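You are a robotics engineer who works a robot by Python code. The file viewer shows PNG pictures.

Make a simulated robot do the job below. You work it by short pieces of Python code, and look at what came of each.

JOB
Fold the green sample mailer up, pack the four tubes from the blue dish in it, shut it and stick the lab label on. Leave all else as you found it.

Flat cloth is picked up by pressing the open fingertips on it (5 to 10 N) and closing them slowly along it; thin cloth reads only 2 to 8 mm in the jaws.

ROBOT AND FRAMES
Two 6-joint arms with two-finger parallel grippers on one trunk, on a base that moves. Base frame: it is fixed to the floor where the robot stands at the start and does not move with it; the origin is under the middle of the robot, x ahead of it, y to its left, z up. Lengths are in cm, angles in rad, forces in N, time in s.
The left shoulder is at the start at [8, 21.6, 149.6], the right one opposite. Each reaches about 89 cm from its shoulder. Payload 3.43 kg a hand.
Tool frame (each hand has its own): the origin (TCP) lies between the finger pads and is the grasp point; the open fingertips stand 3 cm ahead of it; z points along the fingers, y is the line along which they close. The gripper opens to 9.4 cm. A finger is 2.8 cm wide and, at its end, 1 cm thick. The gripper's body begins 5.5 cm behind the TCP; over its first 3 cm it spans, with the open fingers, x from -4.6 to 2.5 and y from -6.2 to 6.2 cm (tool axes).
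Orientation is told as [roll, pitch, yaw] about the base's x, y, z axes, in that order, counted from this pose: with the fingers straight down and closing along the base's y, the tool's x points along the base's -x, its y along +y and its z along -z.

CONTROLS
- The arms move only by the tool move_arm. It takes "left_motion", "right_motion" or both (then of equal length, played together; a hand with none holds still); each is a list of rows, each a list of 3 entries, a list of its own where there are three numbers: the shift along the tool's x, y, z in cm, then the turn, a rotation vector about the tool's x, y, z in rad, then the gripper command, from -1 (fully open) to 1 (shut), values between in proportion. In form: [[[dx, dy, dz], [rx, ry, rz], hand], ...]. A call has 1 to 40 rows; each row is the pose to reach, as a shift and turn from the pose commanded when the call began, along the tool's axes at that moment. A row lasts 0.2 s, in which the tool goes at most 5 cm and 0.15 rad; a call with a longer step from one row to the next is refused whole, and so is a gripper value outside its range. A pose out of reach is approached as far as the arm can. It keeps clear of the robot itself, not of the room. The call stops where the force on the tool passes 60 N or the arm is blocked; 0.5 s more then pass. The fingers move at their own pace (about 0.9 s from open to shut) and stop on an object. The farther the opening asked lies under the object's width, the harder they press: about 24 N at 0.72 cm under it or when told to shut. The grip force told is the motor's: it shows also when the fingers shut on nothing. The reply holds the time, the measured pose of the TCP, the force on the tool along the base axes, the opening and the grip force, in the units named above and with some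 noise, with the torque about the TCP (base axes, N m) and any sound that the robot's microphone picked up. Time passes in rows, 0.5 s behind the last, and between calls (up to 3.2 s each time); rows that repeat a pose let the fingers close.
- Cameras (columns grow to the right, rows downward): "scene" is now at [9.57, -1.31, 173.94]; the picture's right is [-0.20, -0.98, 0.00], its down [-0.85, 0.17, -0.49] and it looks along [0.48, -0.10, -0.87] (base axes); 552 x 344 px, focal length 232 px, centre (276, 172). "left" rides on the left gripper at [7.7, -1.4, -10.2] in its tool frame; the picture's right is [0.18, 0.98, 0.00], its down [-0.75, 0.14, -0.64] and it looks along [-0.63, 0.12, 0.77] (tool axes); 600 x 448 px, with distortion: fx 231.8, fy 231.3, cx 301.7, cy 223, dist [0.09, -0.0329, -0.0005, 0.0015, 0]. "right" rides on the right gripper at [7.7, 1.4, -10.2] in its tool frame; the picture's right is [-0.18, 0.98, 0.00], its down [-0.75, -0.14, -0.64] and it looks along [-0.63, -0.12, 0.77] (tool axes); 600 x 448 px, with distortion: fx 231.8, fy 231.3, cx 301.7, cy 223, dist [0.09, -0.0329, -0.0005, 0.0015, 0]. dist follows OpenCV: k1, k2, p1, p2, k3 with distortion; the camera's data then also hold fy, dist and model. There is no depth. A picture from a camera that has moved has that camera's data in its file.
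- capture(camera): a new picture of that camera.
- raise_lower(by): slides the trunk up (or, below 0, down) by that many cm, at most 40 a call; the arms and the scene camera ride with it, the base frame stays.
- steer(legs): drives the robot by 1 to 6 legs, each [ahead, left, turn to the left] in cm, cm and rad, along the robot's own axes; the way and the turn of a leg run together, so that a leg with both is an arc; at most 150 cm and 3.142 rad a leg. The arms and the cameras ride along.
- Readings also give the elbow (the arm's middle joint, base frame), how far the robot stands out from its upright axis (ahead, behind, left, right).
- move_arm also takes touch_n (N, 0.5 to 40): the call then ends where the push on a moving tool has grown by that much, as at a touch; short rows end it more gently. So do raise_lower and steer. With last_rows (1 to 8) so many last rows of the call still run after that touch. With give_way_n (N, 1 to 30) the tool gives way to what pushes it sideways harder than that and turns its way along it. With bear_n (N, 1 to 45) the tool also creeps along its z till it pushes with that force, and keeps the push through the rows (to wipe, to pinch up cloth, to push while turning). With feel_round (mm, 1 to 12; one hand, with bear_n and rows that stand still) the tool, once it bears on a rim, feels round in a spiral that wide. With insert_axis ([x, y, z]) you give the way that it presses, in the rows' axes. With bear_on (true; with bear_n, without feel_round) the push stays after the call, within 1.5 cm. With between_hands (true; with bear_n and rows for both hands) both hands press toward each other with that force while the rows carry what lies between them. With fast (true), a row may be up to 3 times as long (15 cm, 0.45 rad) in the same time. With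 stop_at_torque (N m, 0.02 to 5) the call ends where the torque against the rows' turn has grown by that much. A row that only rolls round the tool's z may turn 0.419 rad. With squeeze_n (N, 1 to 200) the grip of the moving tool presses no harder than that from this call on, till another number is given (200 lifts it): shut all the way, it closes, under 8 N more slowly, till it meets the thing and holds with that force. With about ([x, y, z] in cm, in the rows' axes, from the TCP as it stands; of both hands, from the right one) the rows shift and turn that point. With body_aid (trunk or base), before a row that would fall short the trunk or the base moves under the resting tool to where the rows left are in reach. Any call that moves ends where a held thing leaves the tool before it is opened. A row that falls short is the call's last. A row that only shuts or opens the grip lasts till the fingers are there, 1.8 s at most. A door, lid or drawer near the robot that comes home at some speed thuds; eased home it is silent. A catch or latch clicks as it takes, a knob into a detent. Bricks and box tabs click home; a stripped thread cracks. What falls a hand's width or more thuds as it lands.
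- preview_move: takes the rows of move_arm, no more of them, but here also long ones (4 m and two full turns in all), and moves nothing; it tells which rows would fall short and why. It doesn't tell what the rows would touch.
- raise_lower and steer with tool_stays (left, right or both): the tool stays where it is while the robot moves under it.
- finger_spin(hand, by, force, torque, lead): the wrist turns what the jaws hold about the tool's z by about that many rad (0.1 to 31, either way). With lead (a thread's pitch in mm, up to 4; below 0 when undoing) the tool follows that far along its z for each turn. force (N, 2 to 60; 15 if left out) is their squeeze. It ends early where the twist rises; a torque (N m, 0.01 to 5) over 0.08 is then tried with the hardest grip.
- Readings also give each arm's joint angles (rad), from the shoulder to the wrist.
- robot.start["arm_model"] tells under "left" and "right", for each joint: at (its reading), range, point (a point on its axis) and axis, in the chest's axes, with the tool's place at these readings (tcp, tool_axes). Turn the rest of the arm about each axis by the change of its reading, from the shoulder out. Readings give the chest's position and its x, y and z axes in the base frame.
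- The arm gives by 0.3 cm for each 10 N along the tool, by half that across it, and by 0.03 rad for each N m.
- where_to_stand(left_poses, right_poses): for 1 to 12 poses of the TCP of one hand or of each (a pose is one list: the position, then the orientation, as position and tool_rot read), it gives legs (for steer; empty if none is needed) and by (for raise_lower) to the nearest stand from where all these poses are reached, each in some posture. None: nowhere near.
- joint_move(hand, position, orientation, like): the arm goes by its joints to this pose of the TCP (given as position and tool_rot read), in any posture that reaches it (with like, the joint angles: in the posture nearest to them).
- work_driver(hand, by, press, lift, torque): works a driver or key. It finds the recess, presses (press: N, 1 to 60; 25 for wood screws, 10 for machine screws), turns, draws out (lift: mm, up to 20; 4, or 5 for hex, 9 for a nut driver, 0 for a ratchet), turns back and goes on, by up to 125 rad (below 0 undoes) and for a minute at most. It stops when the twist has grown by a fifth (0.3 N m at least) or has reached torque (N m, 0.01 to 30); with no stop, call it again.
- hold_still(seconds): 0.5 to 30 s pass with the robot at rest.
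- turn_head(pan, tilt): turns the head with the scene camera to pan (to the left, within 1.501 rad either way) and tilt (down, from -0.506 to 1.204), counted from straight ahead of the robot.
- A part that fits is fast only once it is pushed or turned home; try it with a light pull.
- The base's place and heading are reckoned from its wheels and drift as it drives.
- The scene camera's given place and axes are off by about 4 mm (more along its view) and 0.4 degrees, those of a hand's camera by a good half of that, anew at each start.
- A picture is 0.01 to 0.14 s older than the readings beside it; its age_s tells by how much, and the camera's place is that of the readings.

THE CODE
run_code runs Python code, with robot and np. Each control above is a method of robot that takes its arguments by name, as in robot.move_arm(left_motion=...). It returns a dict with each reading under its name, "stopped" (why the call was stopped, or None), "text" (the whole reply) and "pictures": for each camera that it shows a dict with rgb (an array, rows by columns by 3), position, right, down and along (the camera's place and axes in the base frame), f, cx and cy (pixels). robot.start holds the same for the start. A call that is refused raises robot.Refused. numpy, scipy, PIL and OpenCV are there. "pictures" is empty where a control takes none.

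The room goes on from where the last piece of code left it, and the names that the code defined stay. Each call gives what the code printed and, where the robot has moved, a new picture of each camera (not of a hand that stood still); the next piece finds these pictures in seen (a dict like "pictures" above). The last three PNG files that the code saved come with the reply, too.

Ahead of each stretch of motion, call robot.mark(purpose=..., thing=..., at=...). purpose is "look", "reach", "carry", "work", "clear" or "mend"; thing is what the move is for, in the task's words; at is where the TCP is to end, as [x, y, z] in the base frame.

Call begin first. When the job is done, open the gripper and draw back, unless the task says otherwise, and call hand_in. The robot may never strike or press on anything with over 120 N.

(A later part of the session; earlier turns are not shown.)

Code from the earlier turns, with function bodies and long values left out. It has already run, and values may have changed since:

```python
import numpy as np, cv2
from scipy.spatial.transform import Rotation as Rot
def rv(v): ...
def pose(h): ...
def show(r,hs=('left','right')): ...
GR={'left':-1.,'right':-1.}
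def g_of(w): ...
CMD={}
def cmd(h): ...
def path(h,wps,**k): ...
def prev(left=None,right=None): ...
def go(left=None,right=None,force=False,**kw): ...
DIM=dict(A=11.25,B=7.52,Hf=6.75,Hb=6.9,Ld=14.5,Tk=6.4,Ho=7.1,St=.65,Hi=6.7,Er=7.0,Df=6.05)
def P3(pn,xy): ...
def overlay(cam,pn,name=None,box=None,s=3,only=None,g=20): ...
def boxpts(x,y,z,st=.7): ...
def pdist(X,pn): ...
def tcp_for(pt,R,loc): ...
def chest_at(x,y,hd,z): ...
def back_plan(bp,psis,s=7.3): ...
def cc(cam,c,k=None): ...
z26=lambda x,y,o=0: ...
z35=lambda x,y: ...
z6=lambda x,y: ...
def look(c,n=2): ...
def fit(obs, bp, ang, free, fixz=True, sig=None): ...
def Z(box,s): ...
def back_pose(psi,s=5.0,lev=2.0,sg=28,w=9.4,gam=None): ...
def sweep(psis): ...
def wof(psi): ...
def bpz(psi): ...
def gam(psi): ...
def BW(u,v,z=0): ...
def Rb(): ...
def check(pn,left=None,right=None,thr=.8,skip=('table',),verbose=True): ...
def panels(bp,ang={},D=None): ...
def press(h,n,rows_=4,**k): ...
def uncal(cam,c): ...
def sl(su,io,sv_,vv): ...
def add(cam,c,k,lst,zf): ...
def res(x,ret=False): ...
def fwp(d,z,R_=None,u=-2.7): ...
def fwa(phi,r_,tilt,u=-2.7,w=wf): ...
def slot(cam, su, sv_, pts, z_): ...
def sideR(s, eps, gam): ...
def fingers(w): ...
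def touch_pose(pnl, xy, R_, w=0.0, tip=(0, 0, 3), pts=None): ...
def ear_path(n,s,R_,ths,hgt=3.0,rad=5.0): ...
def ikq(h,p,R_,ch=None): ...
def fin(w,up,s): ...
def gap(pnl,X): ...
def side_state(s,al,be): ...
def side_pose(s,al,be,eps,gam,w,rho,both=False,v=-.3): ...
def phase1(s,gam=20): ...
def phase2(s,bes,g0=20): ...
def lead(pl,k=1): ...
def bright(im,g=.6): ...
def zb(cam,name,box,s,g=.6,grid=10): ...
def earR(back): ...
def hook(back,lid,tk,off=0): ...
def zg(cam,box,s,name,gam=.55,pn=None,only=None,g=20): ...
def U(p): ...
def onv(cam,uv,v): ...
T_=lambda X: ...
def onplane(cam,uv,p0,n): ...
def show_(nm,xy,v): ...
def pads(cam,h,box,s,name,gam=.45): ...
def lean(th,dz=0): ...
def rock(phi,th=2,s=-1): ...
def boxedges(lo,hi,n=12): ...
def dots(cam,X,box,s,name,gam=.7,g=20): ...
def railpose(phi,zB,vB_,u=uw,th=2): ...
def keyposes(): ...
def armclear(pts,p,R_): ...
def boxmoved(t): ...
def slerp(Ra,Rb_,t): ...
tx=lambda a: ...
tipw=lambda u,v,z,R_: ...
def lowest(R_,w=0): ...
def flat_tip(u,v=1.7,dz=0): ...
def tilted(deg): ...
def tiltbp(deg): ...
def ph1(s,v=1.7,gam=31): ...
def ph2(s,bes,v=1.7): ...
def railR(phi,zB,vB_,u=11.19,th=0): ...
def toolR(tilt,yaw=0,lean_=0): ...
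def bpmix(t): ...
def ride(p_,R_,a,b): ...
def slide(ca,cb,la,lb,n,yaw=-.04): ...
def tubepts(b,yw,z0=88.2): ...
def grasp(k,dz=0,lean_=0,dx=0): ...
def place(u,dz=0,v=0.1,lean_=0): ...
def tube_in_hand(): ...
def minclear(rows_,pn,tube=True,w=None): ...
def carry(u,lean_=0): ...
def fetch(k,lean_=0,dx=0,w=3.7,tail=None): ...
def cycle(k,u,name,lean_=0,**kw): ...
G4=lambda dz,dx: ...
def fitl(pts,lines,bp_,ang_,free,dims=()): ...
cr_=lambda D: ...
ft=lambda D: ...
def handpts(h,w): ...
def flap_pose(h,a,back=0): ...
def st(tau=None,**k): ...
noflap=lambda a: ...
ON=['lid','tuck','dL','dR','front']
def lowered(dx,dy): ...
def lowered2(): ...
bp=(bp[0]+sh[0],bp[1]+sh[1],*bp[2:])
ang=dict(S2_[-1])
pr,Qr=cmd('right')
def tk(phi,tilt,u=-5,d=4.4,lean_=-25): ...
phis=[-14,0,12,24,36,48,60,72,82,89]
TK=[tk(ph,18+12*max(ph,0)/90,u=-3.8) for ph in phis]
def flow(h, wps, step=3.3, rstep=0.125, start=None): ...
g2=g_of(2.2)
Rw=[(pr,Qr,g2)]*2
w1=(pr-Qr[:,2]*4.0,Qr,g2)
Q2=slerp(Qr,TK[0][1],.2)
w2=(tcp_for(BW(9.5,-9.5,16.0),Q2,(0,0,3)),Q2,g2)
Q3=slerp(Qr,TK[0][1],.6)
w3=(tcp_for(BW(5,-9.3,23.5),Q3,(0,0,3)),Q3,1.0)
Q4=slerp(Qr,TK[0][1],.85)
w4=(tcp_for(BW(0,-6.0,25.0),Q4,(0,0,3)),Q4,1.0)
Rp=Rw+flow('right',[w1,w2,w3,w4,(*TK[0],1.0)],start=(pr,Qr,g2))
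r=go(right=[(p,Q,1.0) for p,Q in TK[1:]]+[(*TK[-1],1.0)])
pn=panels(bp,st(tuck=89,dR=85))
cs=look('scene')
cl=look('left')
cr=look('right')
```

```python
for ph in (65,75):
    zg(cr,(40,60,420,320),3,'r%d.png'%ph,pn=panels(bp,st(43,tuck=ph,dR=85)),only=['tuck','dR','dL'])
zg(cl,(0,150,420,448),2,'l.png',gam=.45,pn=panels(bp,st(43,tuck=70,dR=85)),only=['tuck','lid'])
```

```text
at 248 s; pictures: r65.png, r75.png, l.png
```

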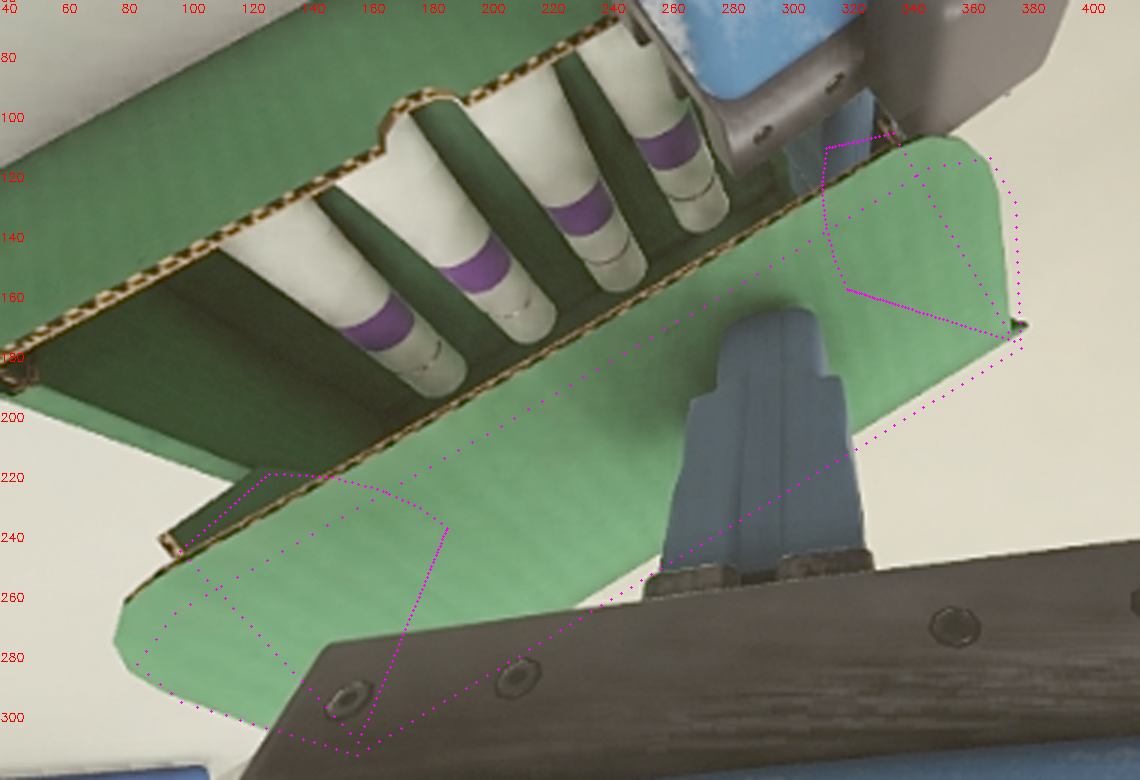

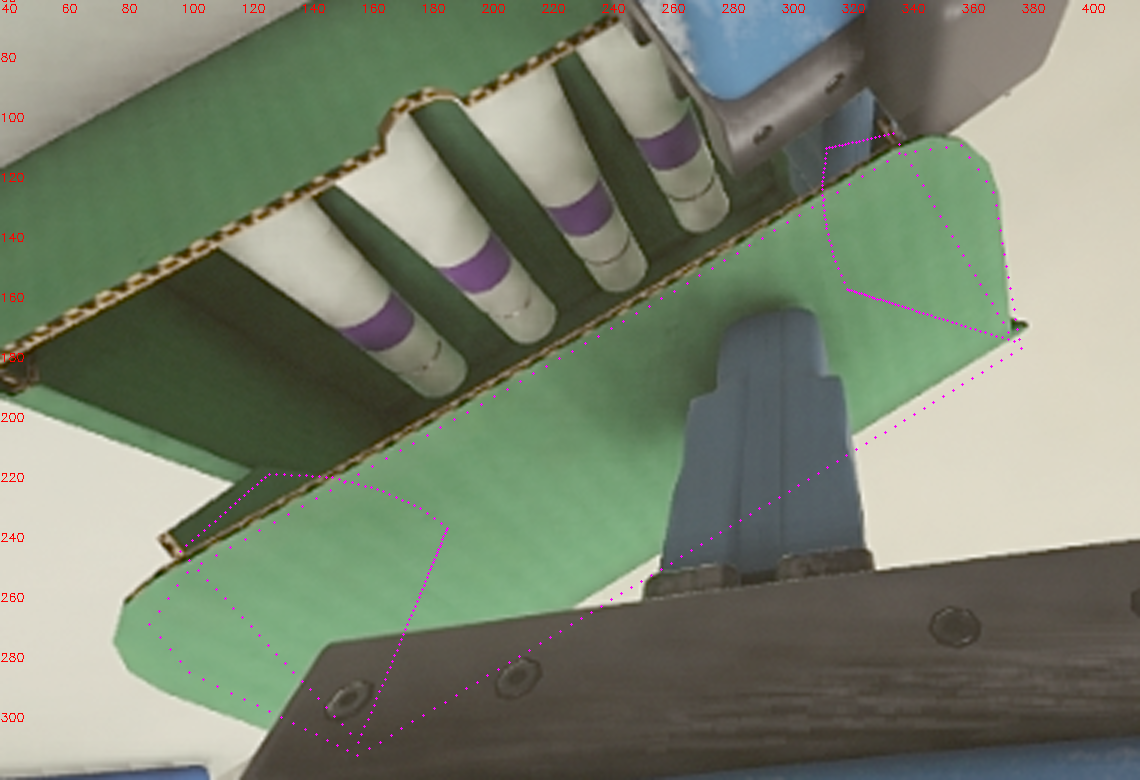

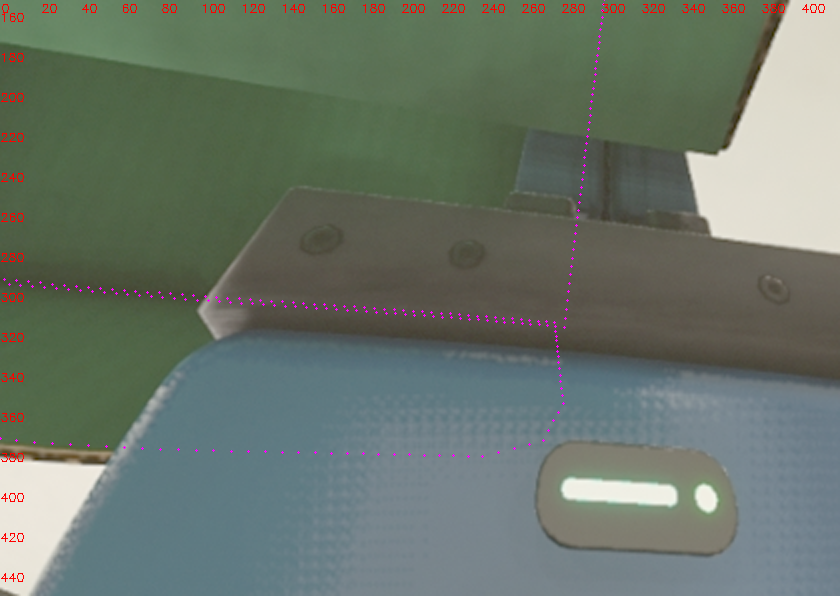

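```python
_hp2=handpts
def handpts(h,w):
    o=_hp2(h,w);o['body']=np.r_[o['body'],boxpts((-4.6,-2.5),(-2.1,2.1),(-8,-5.5),.4)];return o
pL,QL=cmd('left');print(pL,pose('left')[0],CMD.keys())
for back in (0,1.2,1.6,2.0):
  for tau in (42,45):
    print(back,tau,[round(float(pdist(handpts('left',.63)['body']@QL.T+pL-back*QL[:,2],panels(bp,st(tau,tuck=ph))['tuck']).min()),1) for ph in (60,70,75,80,85,90,95,100)],
      [round(float(pdist(fingers(.63)@QL.T+pL-back*QL[:,2],panels(bp,st(tau,tuck=ph))['tuck']).min()),1) for ph in (85,90,95,100)])
```

```text
[36.723  4.456 97.617] [36.93  4.55 97.12] dict_keys(['left', 'right'])
0 42 [0.8, 0.1, 0.1, 0.1, 0.4, 0.8, 1.2, 1.7] [1.9, 1.5, 1.2, 1.0]
0 45 [0.0, 0.1, 0.0, 0.0, 0.2, 0.6, 1.1, 1.6] [1.0, 0.7, 0.5, 0.3]
1.2 42 [0.8, 0.5, 0.8, 1.2, 1.6, 1.9, 2.4, 2.9] [1.8, 1.5, 1.2, 0.9]
1.2 45 [0.1, 0.3, 0.6, 0.9, 1.3, 1.8, 2.3, 2.8] [1.0, 0.7, 0.5, 0.2]
1.6 42 [0.8, 0.9, 1.2, 1.6, 2.0, 2.3, 2.8, 3.3] [1.8, 1.5, 1.2, 1.0]
1.6 45 [0.1, 0.6, 1.0, 1.3, 1.7, 2.2, 2.7, 3.2] [1.0, 0.7, 0.4, 0.4]
2.0 42 [1.0, 1.3, 1.6, 2.0, 2.4, 2.7, 3.2, 3.7] [1.8, 1.5, 1.2, 1.0]
2.0 45 [0.4, 1.0, 1.4, 1.7, 2.1, 2.6, 3.1, 3.6] [1.0, 0.7, 0.5, 0.2]
at 248 s; pictures: none, as the robot has not moved
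```

```python
p66,Q66=tk(66,18+12*66/90,u=-3.8)
pr,Qr=cmd('right')
pL2=pL-1.9*QL[:,2];g24=g_of(2.4)
Rm=path('right',[(p66,Q66,1.0,2)])
Lm=[(pL,QL,1.0)]*2+[(pL,QL,g24)]*2+[((pL+pL2)/2,QL,g24),(pL2,QL,g24),(pL2,QL,1.0),(pL2,QL,1.0),(pL2,QL,1.0)]
robot.mark(purpose='mend',thing='left dust flap of the green sample mailer',at=pL2.round(1).tolist())
r=go(Lm,Rm)
pn=panels(bp,st(42,tuck=66,dR=85))
cs=look('scene');cl=look('left');cr=look('right')
zg(cl,(0,0,600,448),2,'l.png',pn=pn,only=ON+['oL','oR']);zg(cr,(0,0,600,320),2,'r.png',pn=pn,only=ON+['oL','oR'])
```

```text
t 250.8 stopped None base [57.88, -57.09, 1.557] chest [57.65, -57.18, 141.16]
left [36.73, 2.66, 98.01] [-0.171, -1.354, 1.724] F [-1.3, 0.4, 0.3] T [-0.04, -0.03, -0.02] w 0.63 g 24.2 q [0.012, -0.112, 0.0, 1.728, 0.072, -0.26, -0.035]
right [43.83, -0.88, 107.52] [0.479, -0.423, 1.311] F [0.4, -1.4, 1.7] T [-0.06, -0.04, -0.02] w 0.01 g 17.9 q [-0.644, 0.461, 0.0, 1.674, 0.009, -1.506, 0.787]
>> left joints allow a turn about the tool's z of: [2.967, -2.967]
>> right joints allow a turn about the tool's z of: [2.094, -3.665]
at 251 s; pictures: scene, right, left, l.png, r.png
```

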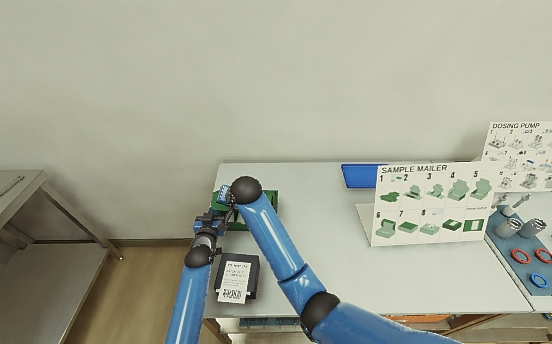

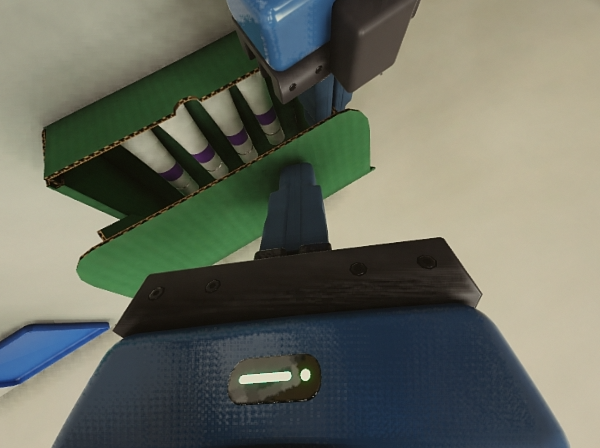

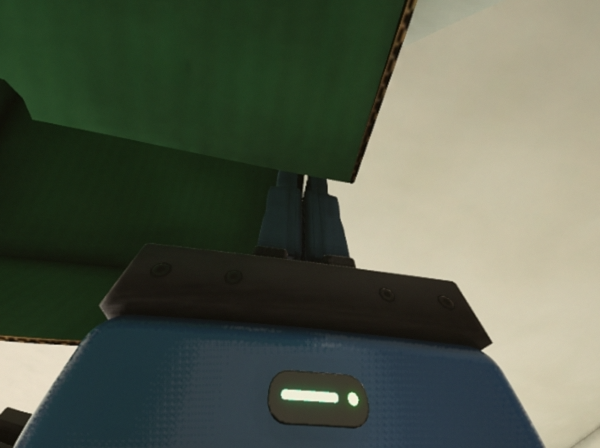

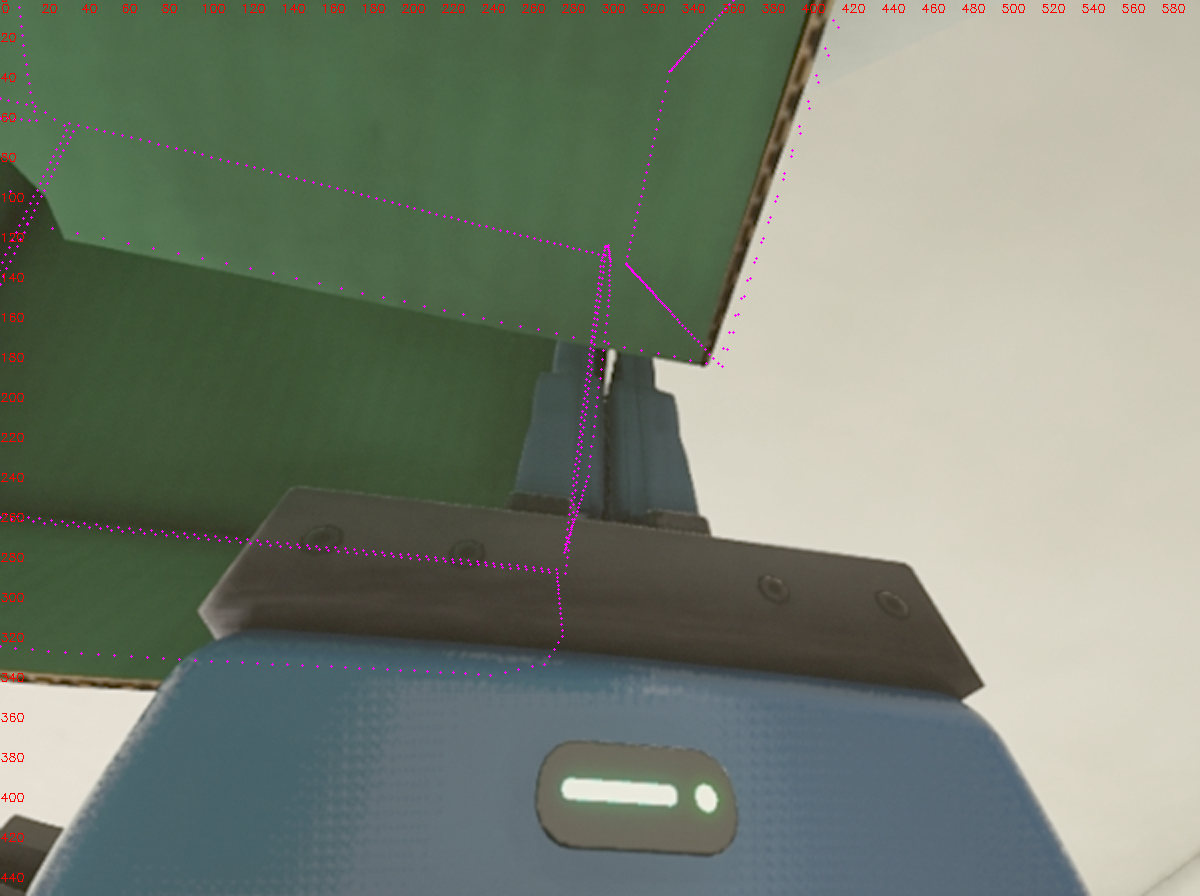

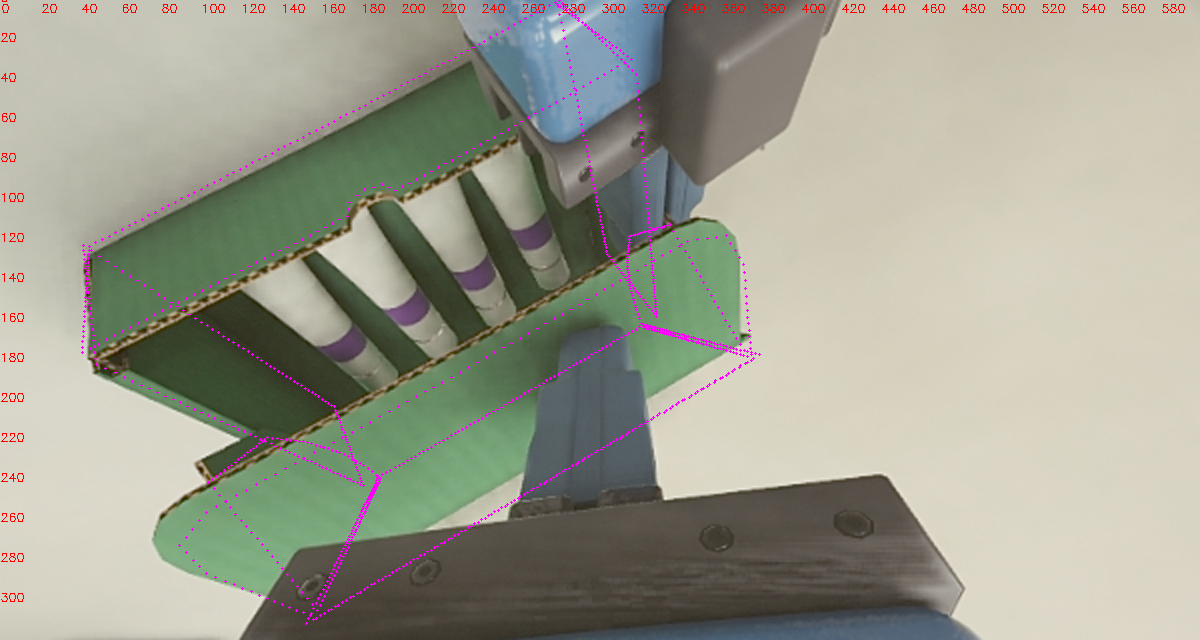

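```python
zg(cr,(30,160,170,310),7,'r1.png',g=10);zg(cr,(280,80,390,200),8,'r2.png',g=10);zg(cl,(0,60,200,360),4,'l.png',gam=.4,g=10)
```

```text
at 251 s; pictures: r1.png, r2.png, l.png
```

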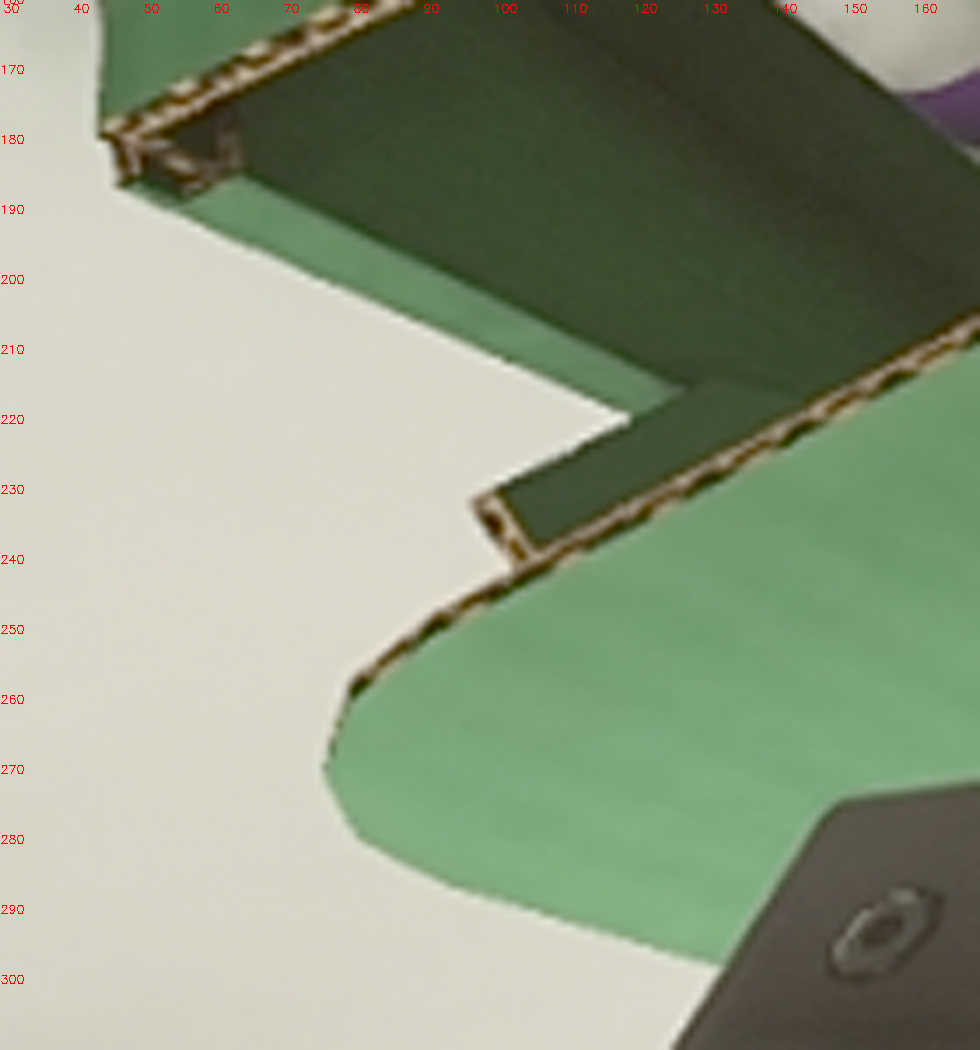

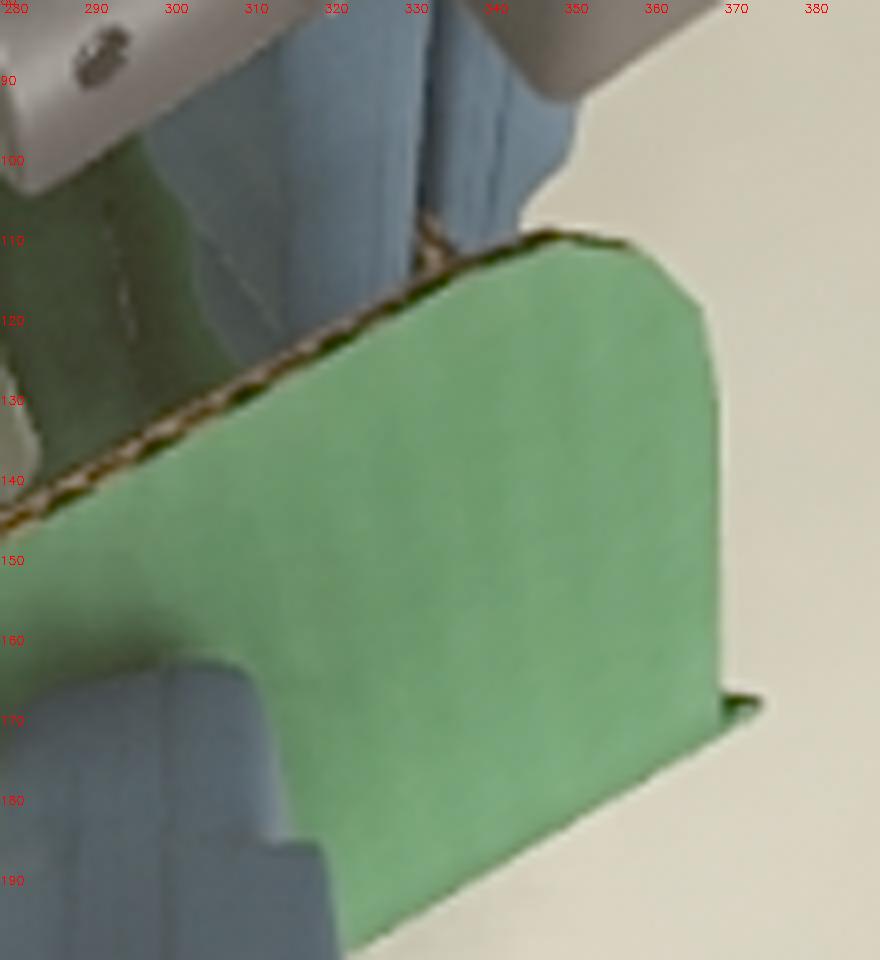

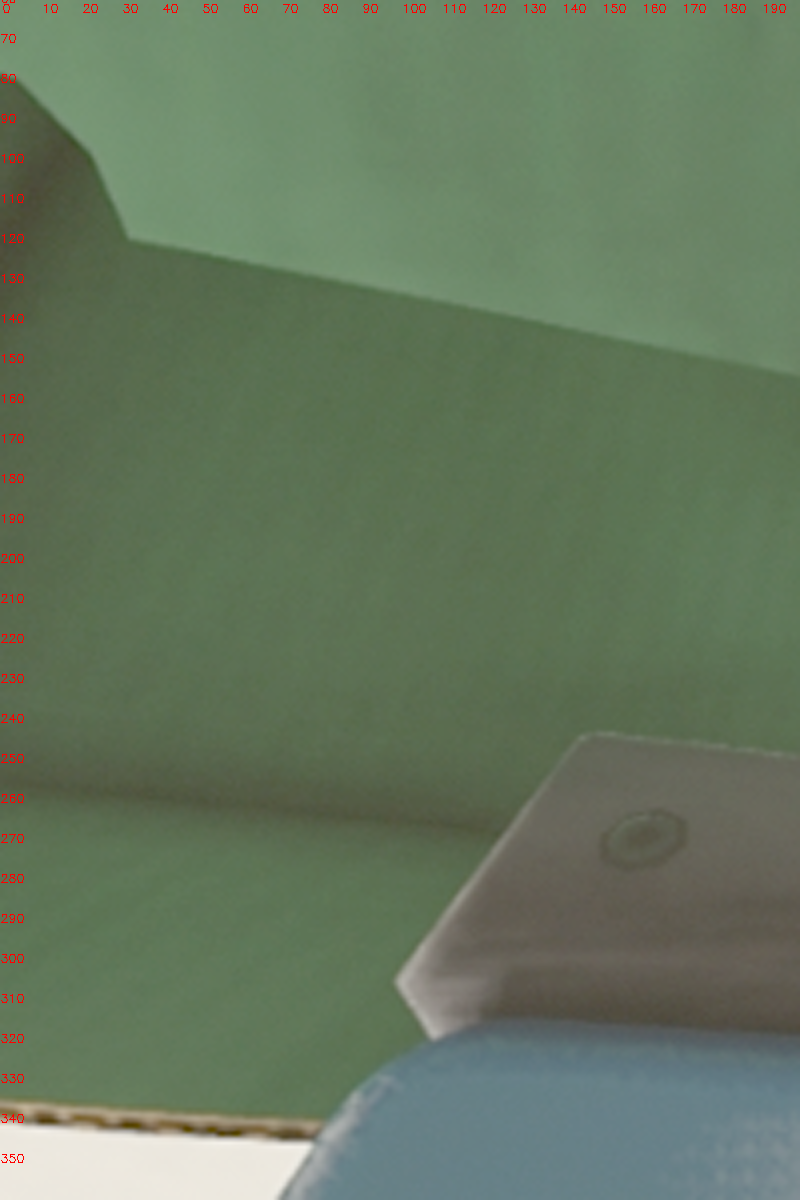

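```python
t_=-.28
pts=[(cr,'front',lambda D:(-(D['A']-D['ea']),D['Hf'],t_),np.array([43.8,178.4])),
     (cl,'front',lambda D:(1,D['Hf'],t_),np.array([31.5,119.])),
     (cl,'front',lambda D:((D['A']-D['ea']),D['Hf'],t_),np.array([347.5,182.5])),
     (cr,'lid',lambda D:(-D['l'],D['Ld'],t_/2),np.array([374.75,167.4])),
     (cr,'dR',lambda D:(-11.7,D['Df'],0),np.array([100.2,229.5]))]
tip=lambda D:((-5,D['Tk'],0),(5,D['Tk'],0))
lines=[(cr,'tuck',tip,np.array(u)) for u in [(279.5,143.9),(334.5,112.25),(169.5,203.5),(92.4,246.6)]]
lines+=[(cl,'tuck',tip,np.array(u)) for u in [(-.5,334.5),(79.5,339.75)]]
lines+=[(cl,'tuck',((-5,0,0),(5,0,0)),np.array(u)) for u in [(-.5,256.25),(124.5,267.5)]]
lines+=[(cr,'tuck',((-5,0,t_),(5,0,t_)),np.array(u)) for u in [(323.25,198.25)]]
lines+=[(cr,'tuck',lambda D:((-D['k'],0,t_),(-D['k'],3,t_)),np.array(u)) for u in [(369.75,165),(369.25,129.5)]]
lines+=[(cr,'tuck',lambda D:((D['k'],0,t_),(D['k'],3,t_)),np.array(u)) for u in [(132.4,297.8),(93.8,286.4)]]
b1,a1,D1=fitl(pts,lines,bp,st(43,tuck=64,dR=85),['x','y','yaw','lid','tuck','front','dR'])
b2,a2,D2=fitl(pts,lines,bp,st(43,tuck=64,dR=85),['x','y','yaw','lid','tuck','front','dR'],dims=('Tk','Ld','k'))
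print(bp)
```

```text
fit [47.102  6.842 88.22  -0.067  0.     0.   ] {'lid': 48.7, 'tuck': 57.3, 'front': 90.0, 'dR': 87.0} {} res [ 2.6  0.7 -1.  -8.9  6.5 -5.6 -1.1  2.4 -0.4 -0.9 -0.1  0.2 -0.1 -1.6
  0.4  0.1 -0.7 -0.4  2.  -1.2 -1.1  0.1 -1. ]
fit [47.104  6.973 88.22  -0.065  0.     0.   ] {'lid': 49.6, 'tuck': 56.3, 'front': 89.0, 'dR': 86.3} {'Tk': np.float64(6.19), 'Ld': np.float64(14.67), 'k': np.float64(9.98)} res [ 3.   1.  -1.  -9.2  6.4 -5.7 -1.1  0.9 -0.6 -1.7  0.2  0.4  0.3 -1.2
  0.2 -0.1 -0.1  0.3  0.8 -0.7 -0.5 -0.4 -1.4]
(np.float64(46.94252137885594), np.float64(6.658609858631526), 88.22, np.float64(-0.05089684907895132), 0, 0)
at 251 s; pictures: none, as the robot has not moved
```

```python
pts2=pts+[(cr,'front',lambda D:(-(D['A']-D['ea']),0,t_),np.array([43.5,128.5]))]
lines2=lines+[(cr,'front',lambda D:((-5,D['Hf'],t_),(5,D['Hf'],t_)),np.array(u)) for u in [(78,160.),(250,69.5)]]+[(cr,'front',((-5,0,t_),(5,0,t_)),np.array((230,33.5)))]
for fr in (['x','y','yaw','lid','tuck','dR'],['x','y','yaw','lid','tuck','dR','z','rx','ry'],['x','y','yaw','lid','tuck','dR','front','back']):
    b1,a1,D1=fitl(pts2,lines2,bp,st(43,tuck=64,dR=85),fr)
    q=panels(b1,a1);print('crease',U(P3(q['tuck'],(0,0))).round(2),'tip',U(P3(q['tuck'],(0,6.36))).round(2),'ftop',U(P3(q['front'],(0,6.9))).round(2))
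b1,a1,D1=fitl(pts2,lines2,bp,st(43,tuck=64,dR=85),['x','y','yaw','lid','tuck','dR'])
pn=panels(b1,a1);zg(cr,(0,0,420,320),3,'r.png',pn=pn,only=ON+['sR'])
overlay(cs,pn,'s.png',box=(180,160,300,260),s=8,only=ON+['sR'])
```

```text
fit [47.057  7.219 88.22  -0.057  0.     0.   ] {'lid': 50.2, 'tuck': 53.1, 'dR': 83.8} {} res [ -0.2  -1.  -10.1 -10.    9.7  -3.8  -2.6   0.1  -0.   -0.1   3.1  -3.8
   0.4   0.3   1.   -0.3  -0.2  -0.3  -3.9  -3.7  -0.4   0.   -0.6  -2.
  -2.    0.1  -0.9   0.9]
crease [ 0.07 -2.44 16.45] tip [ 0.03 -8.68 15.24] ftop [ 0.03 -7.39  6.76]
fit [47.22   7.344 88.57  -0.074  0.006 -0.008] {'lid': 51.0, 'tuck': 53.6, 'dR': 85.0} {} res [-0.8  1.9 -2.2  0.7  6.7 -0.9 -1.8  1.   0.2  0.4  2.4 -1.3 -0.1  0.1
 -0.  -1.5  0.8  0.  -0.8 -1.4  0.8 -0.8 -1.3 -0.4 -1.3 -1.5 -3.9 -1.8]
crease [ 0.03 -2.54 16.62] tip [-0.11 -8.75 15.23] ftop [-0.   -7.3   7.06]
fit [47.141  7.16  88.22  -0.067  0.     0.   ] {'lid': 46.3, 'tuck': 57.1, 'dR': 87.1, 'front': 87.0, 'back': 90.1} {} res [ 1.7  0.3 -3.1 -9.6  6.6 -5.8 -1.3  2.4 -0.4 -0.8  0.8 -5.1 -0.1  0.2
 -0.1 -1.6  0.4  0.  -0.8 -0.5  2.  -1.  -0.9  0.2 -0.9 -1.3 -3.5  0.9]
crease [ 0.12 -2.55 16.71] tip [ 0.03 -8.74 15.22] ftop [ 0.05 -7.16  6.78]
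fit [47.057  7.219 88.22  -0.057  0.     0.   ] {'lid': 50.2, 'tuck': 53.1, 'dR': 83.8} {} res [ -0.2  -1.  -10.1 -10.    9.7  -3.8  -2.6   0.1  -0.   -0.1   3.1  -3.8
   0.4   0.3   1.   -0.3  -0.2  -0.3  -3.9  -3.7  -0.4   0.   -0.6  -2.
  -2.    0.1  -0.9   0.9]
at 251 s; pictures: r.png, s.png
```

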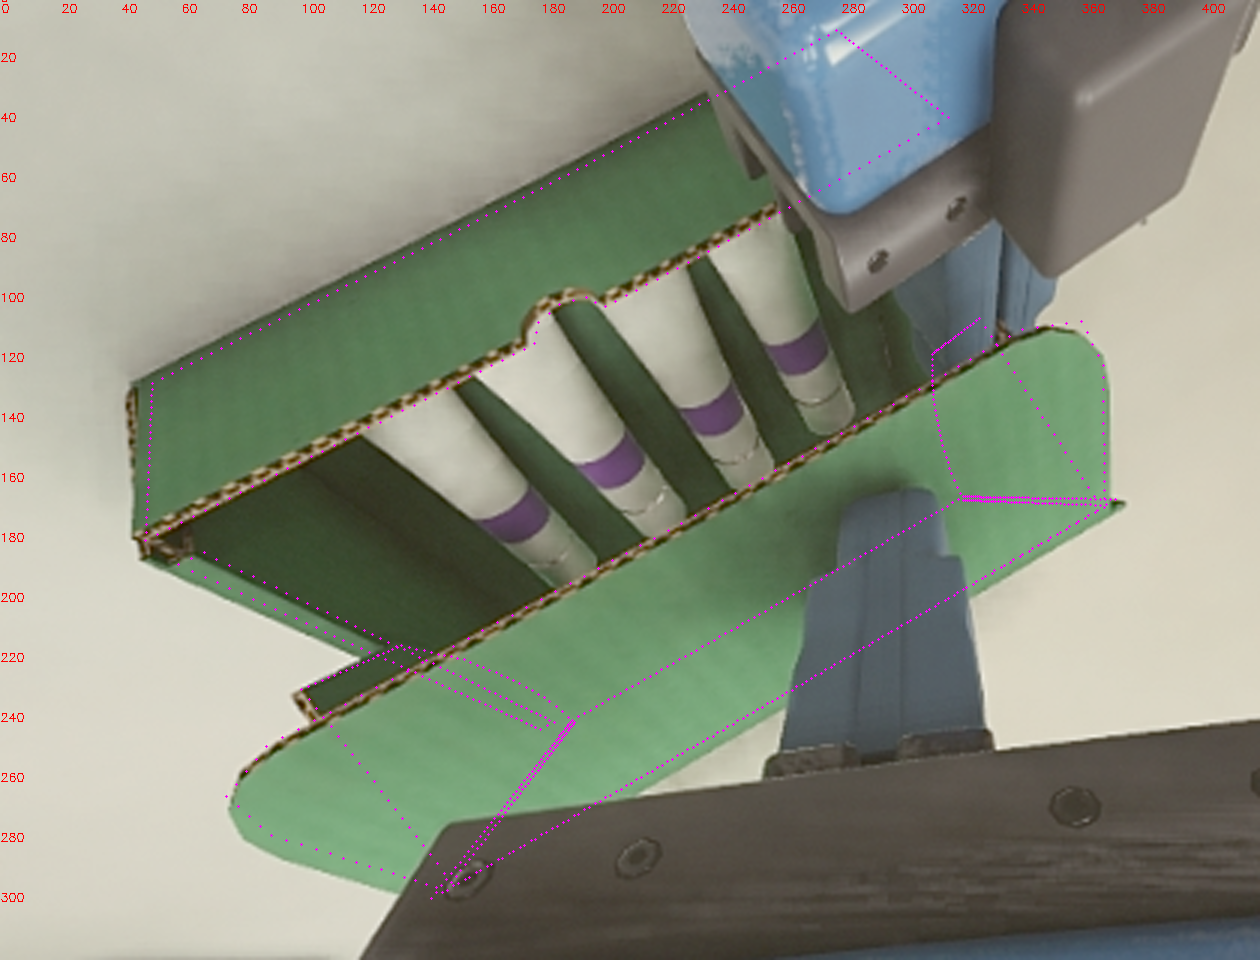

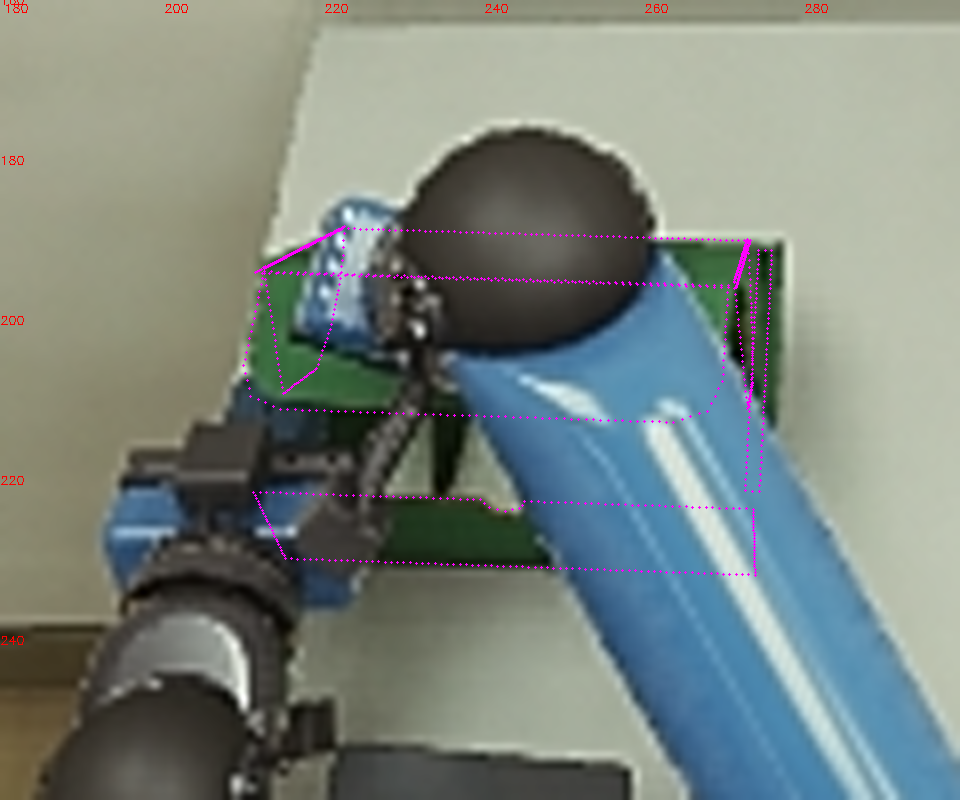

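```python
b1,a1,D1=fitl(pts2,lines2,(47.13,7.2,88.22,-.065,0,0),st(47,tuck=55,dR=85,back=88.5,front=86),['x','y','yaw','lid','tuck','dR'])
bp=b1;ang=dict(a1);tau0=ang['lid']+ang['back']-90;print('tau',tau0)
def hinge_rot(p,Q,dtau):
    Rl,tl,_=panels(bp,ang)['lid'];o=tl+Rl[:,2]*DIM['h'];M=rv(Rl[:,0]*np.radians(dtau));return o+M@(p-o),M@Q
pL,QL=cmd('left')
seq=[(tau0-1,58),(tau0-2.2,65),(tau0-3.3,73),(tau0-4,81),(tau0-4,88),(tau0-4,93),(tau0-4,96)]
Lq=[];Rq=[]
for tau,ph in seq:
    p,Q=hinge_rot(pL,QL,tau-tau0);Lq.append((p,Q,1.0))
    pn_=panels(bp,st(tau,tuck=ph));QB=toolR(26+(ph-54)*.2,-.05,-25);pB=touch_pose(pn_['tuck'],(-3.6,4.5),QB);Rq.append((pB,QB,1.0))
    H=handpts('left',.63);print(round(tau,1),ph,pB.round(1),p.round(1),{k:round(float(pdist(H[k]@Q.T+p,pn_['tuck']).min()),1) for k in H})
print(cmd('right')[0])
check([{k:v for k,v in panels(bp,st(t,tuck=p)).items() if k not in('dL','tuck')} for t,p in seq],Lq,Rq)
```

```text
fit [47.102  7.141 88.22  -0.061  0.     0.   ] {'lid': 48.6, 'tuck': 55.0, 'dR': 85.5} {} res [ 0.4 -0.2 -8.  -9.7  8.  -4.5 -2.1  1.2 -0.2 -0.4  1.3 -4.7  0.   0.1
  0.5 -0.9  0.2  0.1 -2.4 -2.1  0.7 -0.4 -0.6 -0.9 -1.3 -0.5 -1.9  1.3]
tau 47.1351582964337
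46.1 58 [ 44.1  -1.4 107.2] [36.7  2.7 98.2] {'f+': 3.1, 'f-': 2.7, 'body': 0.4, 'cam': 9.4}
44.9 65 [ 44.1  -1.2 106.8] [36.7  2.8 98.5] {'f+': 2.6, 'f-': 2.0, 'body': 0.8, 'cam': 9.1}
43.8 73 [ 44.1  -0.9 106.3] [36.7  2.9 98.7] {'f+': 2.0, 'f-': 1.3, 'body': 1.3, 'cam': 9.0}
43.1 81 [ 44.1  -0.6 105.9] [36.7  2.9 98.9] {'f+': 1.5, 'f-': 0.7, 'body': 1.9, 'cam': 9.1}
43.1 88 [ 44.1  -0.5 105.5] [36.7  2.9 98.9] {'f+': 1.2, 'f-': 0.3, 'body': 2.6, 'cam': 9.3}
43.1 93 [ 44.1  -0.3 105.2] [36.7  2.9 98.9] {'f+': 1.1, 'f-': 0.3, 'body': 3.1, 'cam': 9.6}
43.1 96 [ 44.1  -0.2 105. ] [36.7  2.9 98.9] {'f+': 1.0, 'f-': 0.0, 'body': 3.4, 'cam': 9.8}
[ 43.83  -0.88 107.52]
0 left [36.7  2.7 98.2] ['cam/disp 0.5']
1 left [36.7  2.8 98.5] ['body/otherhand 2.1', 'cam/disp 0.4']
1 right [ 44.1  -1.2 106.8] ['f+/otherhand 2.1', 'f-/otherhand 2.2']
2 left [36.7  2.9 98.7] ['body/otherhand 1.7', 'cam/disp 0.4']
2 right [ 44.1  -0.9 106.3] ['f+/otherhand 1.7', 'f-/otherhand 2.0']
3 left [36.7  2.9 98.9] ['body/otherhand 1.7', 'cam/disp 0.4']
3 right [ 44.1  -0.6 105.9] ['f+/otherhand 1.7', 'f-/otherhand 2.1']
4 left [36.7  2.9 98.9] ['body/otherhand 1.7', 'cam/disp 0.4']
4 right [ 44.1  -0.5 105.5] ['f+/otherhand 1.7', 'f-/otherhand 2.1']
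5 left [36.7  2.9 98.9] ['body/otherhand 1.7', 'cam/disp 0.4']
5 right [ 44.1  -0.3 105.2] ['f+/otherhand 1.7', 'f-/otherhand 2.2']
6 left [36.7  2.9 98.9] ['body/otherhand 1.7', 'cam/disp 0.4']
6 right [ 44.1  -0.2 105. ] ['f+/otherhand 1.7', 'f-/otherhand 2.3', 'cam/otherhand 2.3']
n 7 {'left': array([ 0.01, -0.1 ,  1.78,  0.04, -0.4 , -0.01]), 'right': array([-0.67,  0.39,  1.66, -0.1 , -1.33,  0.83])}
at 251 s; pictures: none, as the robot has not moved
```

```python
import itertools
def simclose(sA,rest,pars,tauB=47,phiF=105,pre=.15,d0=5.0,d1=4.0,tauF=69,N=9000,sA1=None):
    muB,muA,mut,W,Ml,Mt,Mf=[np.array(x,float) for x in zip(*pars)];n=len(muB);L=14.5;th=.35;rad=np.radians
    def geo(v0,t,p):
        H=np.stack([v0+7.3,np.full_like(v0,6.9)],-1);e=np.stack([-np.sin(t),np.cos(t)],-1);nl=np.stack([np.cos(t),np.sin(t)],-1)
        C=H+L*e;a=t+p;f=np.stack([-np.sin(a),np.cos(a)],-1);nt=np.stack([np.cos(a),np.sin(a)],-1);return H,e,nl,C,f,nt
    def nom(x):
        if x<.5:f=x/.5;t=47+(tauB-47)*f;p=rest+10+(phiF-rest-10)*f;d=d0;s=sA
        else:f=(x-.5)/.5;t=tauB+(tauF-tauB)*f;p=phiF;d=d0+(d1-d0)*f;s=sA+((sA1 or sA)-sA)*f
        H,e,nl,C,ff,nt=geo(np.zeros(1),rad(np.array([t])),rad(np.array([p])))
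        return H+s*e+(th-pre)*nl,C+d*ff+(th-.15)*nt
    v0=np.zeros(n);t=np.full(n,rad(47));p=np.full(n,rad(rest+10));tp=t-.73;pp=np.full(n,rad(rest));fA=np.zeros(n);fB=np.zeros(n);ft=np.zeros(n);mf=np.zeros(n)
    sa0=sb0=None;cr_=lambda r,F:r[:,0]*F[:,1]-r[:,1]*F[:,0];dv=dt=np.zeros(n);ent=np.full(n,np.nan);mx=0
    for i in range(N):
        A,B=nom(min(1,i/(N*.95)));H,e,nl,C,f,nt=geo(v0,t,p)
        sa=((A-H)*e).sum(1);sb=((B-C)*f).sum(1)
        NA=np.maximum(0,20*(th-((A-H)*nl).sum(1)));NB=np.maximum(0,25*(th-((B-C)*nt).sum(1)))*(sb<6.4)
        if sa0 is not None:fA=np.clip(fA+20*(sa-sa0),-muA*NA,muA*NA);fB=np.clip(fB+20*(sb-sb0),-muB*NB,muB*NB)
        sa0,sb0=sa,sb;FA=-nl*NA[:,None]+e*fA[:,None];FB=-nt*NB[:,None]+f*fB[:,None]
        Nt=np.maximum(0,W-FA[:,1]-FB[:,1]);ft=np.clip(ft-40*dv,-mut*Nt,mut*Nt)
        tp=np.maximum(tp,t-.73);pp=np.maximum(pp,p-.73);mf=np.clip(mf-3000*dt,-Mf,Mf)
        Qv=FA[:,0]+FB[:,0]+ft;Qp=cr_(B-C,FB)-Mt*(p-pp)/.73;Qt=cr_(A-H,FA)+cr_(B-H,FB)-Ml*(t-tp)/.73+mf
        dv=Qv/200;dt=Qt/22000;v0=v0+dv;t=t+dt;p=p+Qp/2500
        tip=C+6.36*f+th*nt;m=np.isnan(ent)&(tip[:,1]<7.1);ent[m]=(tip[:,0]-v0+7.8)[m]
    return ent,v0,np.degrees(t),np.degrees(p)
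pars=[(a,b,c,W,Ml,Mt,Mf) for (a,b) in((.4,.4),(.67,.67)) for c in(.35,) for W in(1.6,) for Ml in(14,22) for Mt in(18,26) for Mf in(2,10)]
for rest in(32,44):
  for sA,sA1 in((3,None),(5,None),(7.5,None),(3.5,6.5)):
    e_,v_,t2,p2=simclose(sA,rest,pars,sA1=sA1);print(rest,sA,sA1,'margin',e_.round(1),'slide',v_.round(1).max(),'tau',t2.round(0).min(),t2.round(0).max(),'phi',p2.round(0).min())
```

```text
32 3 None margin [-5.   0.5 -5.3 -5.   0.5  0.6 -5.   0.4  0.5  0.6 -5.   0.4  0.6  0.6
  0.4  0.5] slide 2.2 tau 65.0 87.0 phi 31.0
32 5 None margin [-4.8  0.5 -5.3 -4.8  0.5  0.6 -4.8 -4.6  0.4  0.6 -5.   0.2  0.6  0.6
  0.2  0.4] slide 3.2 tau 65.0 87.0 phi 31.0
32 7.5 None margin [-4.6 -4.3 -5.3  nan -4.3  0.5  nan -4.5 -4.6  0.5  nan  nan  0.5  0.5
  nan  0. ] slide 4.2 tau 67.0 87.0 phi 31.0
32 3.5 6.5 margin [-4.9  0.6 -5.3 -4.9  0.6  1.1 -4.9  0.3  1.   1.6 -5.   1.   1.6  1.6
  1.   1.2] slide 2.5 tau 64.0 87.0 phi 31.0
44 3 None margin [ 0.5  0.6 -4.4  0.5  0.6  0.6  0.5  0.5  0.6  0.6  0.4  0.5  0.6  0.6
  0.5  0.5] slide 1.9 tau 65.0 81.0 phi 48.0
44 5 None margin [ 0.3  0.6 -4.3  0.2  0.6  0.6  0.2  0.5  0.5  0.6  0.2  0.4  0.6  0.6
  0.4  0.5] slide 2.6 tau 65.0 78.0 phi 51.0
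44 7.5 None margin [-3.8  0.5 -4.2 -3.9  0.5  0.5 -3.9  0.2  0.3  0.5 -4.1  0.1  0.5  0.5
  0.1  0.4] slide 3.3 tau 66.0 76.0 phi 52.0
44 3.5 6.5 margin [ 0.5  1.  -4.4  0.4  1.   1.1  0.5  0.5  1.5  1.6  0.9  1.1  1.6  1.6
  1.1  1.2] slide 2.1 tau 64.0 80.0 phi 49.0
at 251 s; pictures: none, as the robot has not moved
```

```python
def simg(nom,pars,t0,rest,p0,N=9000,stop=False):
    muB,muA,mut,W,Ml,Mt,Mf,E=[np.array(x,float) for x in zip(*pars)];n=len(muB);L=14.5;th=.35;rad=np.radians
    def geo(v0,t,p):
        H=np.stack([v0+7.3,np.full_like(v0,6.9)],-1);e=np.stack([-np.sin(t),np.cos(t)],-1);nl=np.stack([np.cos(t),np.sin(t)],-1)
        C=H+L*e;a=t+p;f=np.stack([-np.sin(a),np.cos(a)],-1);nt=np.stack([np.cos(a),np.sin(a)],-1);return H,e,nl,C,f,nt
    v0=np.zeros(n);t=np.full(n,rad(t0));p=np.full(n,rad(p0));tp=t-E;pp=rad(rest)-E;fA=np.zeros(n);fB=np.zeros(n);ft=np.zeros(n);mf=np.zeros(n)
    sa0=sb0=None;cr_=lambda r,F:r[:,0]*F[:,1]-r[:,1]*F[:,0];dv=dt=np.zeros(n);ent=np.full(n,np.nan)
    for i in range(N):
        tt,ph,s,d,pre,preB,dvA=nom(min(1,i/(N*.93)))
        H,e,nl,C,ff,nt=geo(np.zeros(1),rad(np.array([tt])),rad(np.array([ph])));A=H+s*e+(th-pre)*nl+[dvA,0];B=C+d*ff+(th-preB)*nt
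        H,e,nl,C,f,nt=geo(v0,t,p)
        sa=((A-H)*e).sum(1);sb=((B-C)*f).sum(1)
        NA=np.maximum(0,18*(th-((A-H)*nl).sum(1)));NB=np.maximum(0,25*(th-((B-C)*nt).sum(1)))*(sb<6.4)
        if sa0 is not None:fA=np.clip(fA+20*(sa-sa0),-muA*NA,muA*NA);fB=np.clip(fB+20*(sb-sb0),-muB*NB,muB*NB)
        sa0,sb0=sa,sb;FA=-nl*NA[:,None]+e*fA[:,None];FB=-nt*NB[:,None]+f*fB[:,None]
        Nt=np.maximum(0,W-FA[:,1]-FB[:,1]);ft=np.clip(ft-40*dv,-mut*Nt,mut*Nt)
        tp=np.maximum(tp,t-E);pp=np.maximum(pp,p-E);mf=np.clip(mf-3000*dt,-Mf,Mf)
        Qv=FA[:,0]+FB[:,0]+ft-(40*np.maximum(v0,0) if stop else 0);Qp=cr_(B-C,FB)-Mt*(p-pp)/E;Qt=cr_(A-H,FA)+cr_(B-H,FB)-Ml*(t-tp)/E+mf
        dv=Qv/200;dt=Qt/22000;v0=v0+dv;t=t+dt;p=p+Qp/2500
        tip=C+6.36*f+th*nt;m=np.isnan(ent)&(tip[:,1]<7.1);ent[m]=(tip[:,0]-v0+7.8)[m]
    return ent,v0,np.degrees(t),np.degrees(p),FB
rng=np.random.default_rng(0);n=1500
Ml=rng.uniform(12,30,n);mu=rng.uniform(.35,.75,n)
PP=np.c_[mu,mu,rng.uniform(.3,.5,n),rng.uniform(1,2.8,n),Ml,Ml*rng.uniform(.8,1.25,n),rng.uniform(1,8,n),rng.uniform(.6,.85,n)]
e_,v_,t2,p2,FB=simg(lambda x:(42,66,5,4.4,-5,0.0,0),PP,42,74,66,N=2500)
ok=(abs(t2-47.1)<2)&(abs(v_-.5)<.35)&(abs(p2-55)<3.5)
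print(ok.sum(),np.percentile(t2,[5,50,95]).round(1),np.percentile(v_,[5,50,95]).round(2),np.percentile(p2,[5,50,95]).round(1))
if ok.any():print(np.percentile(PP[ok],[5,50,95],axis=0).round(2),np.percentile(FB[ok],[5,50,95],axis=0).round(1))
```

```text
101 [42.2 42.6 46.5] [0.02 0.06 0.75] [49.6 62.3 64.3]
[[ 0.37  0.37  0.31  1.04 17.02 17.9   1.32  0.66]
 [ 0.57  0.57  0.36  1.54 24.41 26.87  3.66  0.76]
 [ 0.74  0.74  0.44  2.6  29.46 34.47  7.21  0.84]] [[ 1.1 -3.9]
 [ 1.7 -3. ]
 [ 2.5 -2.2]]
at 251 s; pictures: none, as the robot has not moved
```

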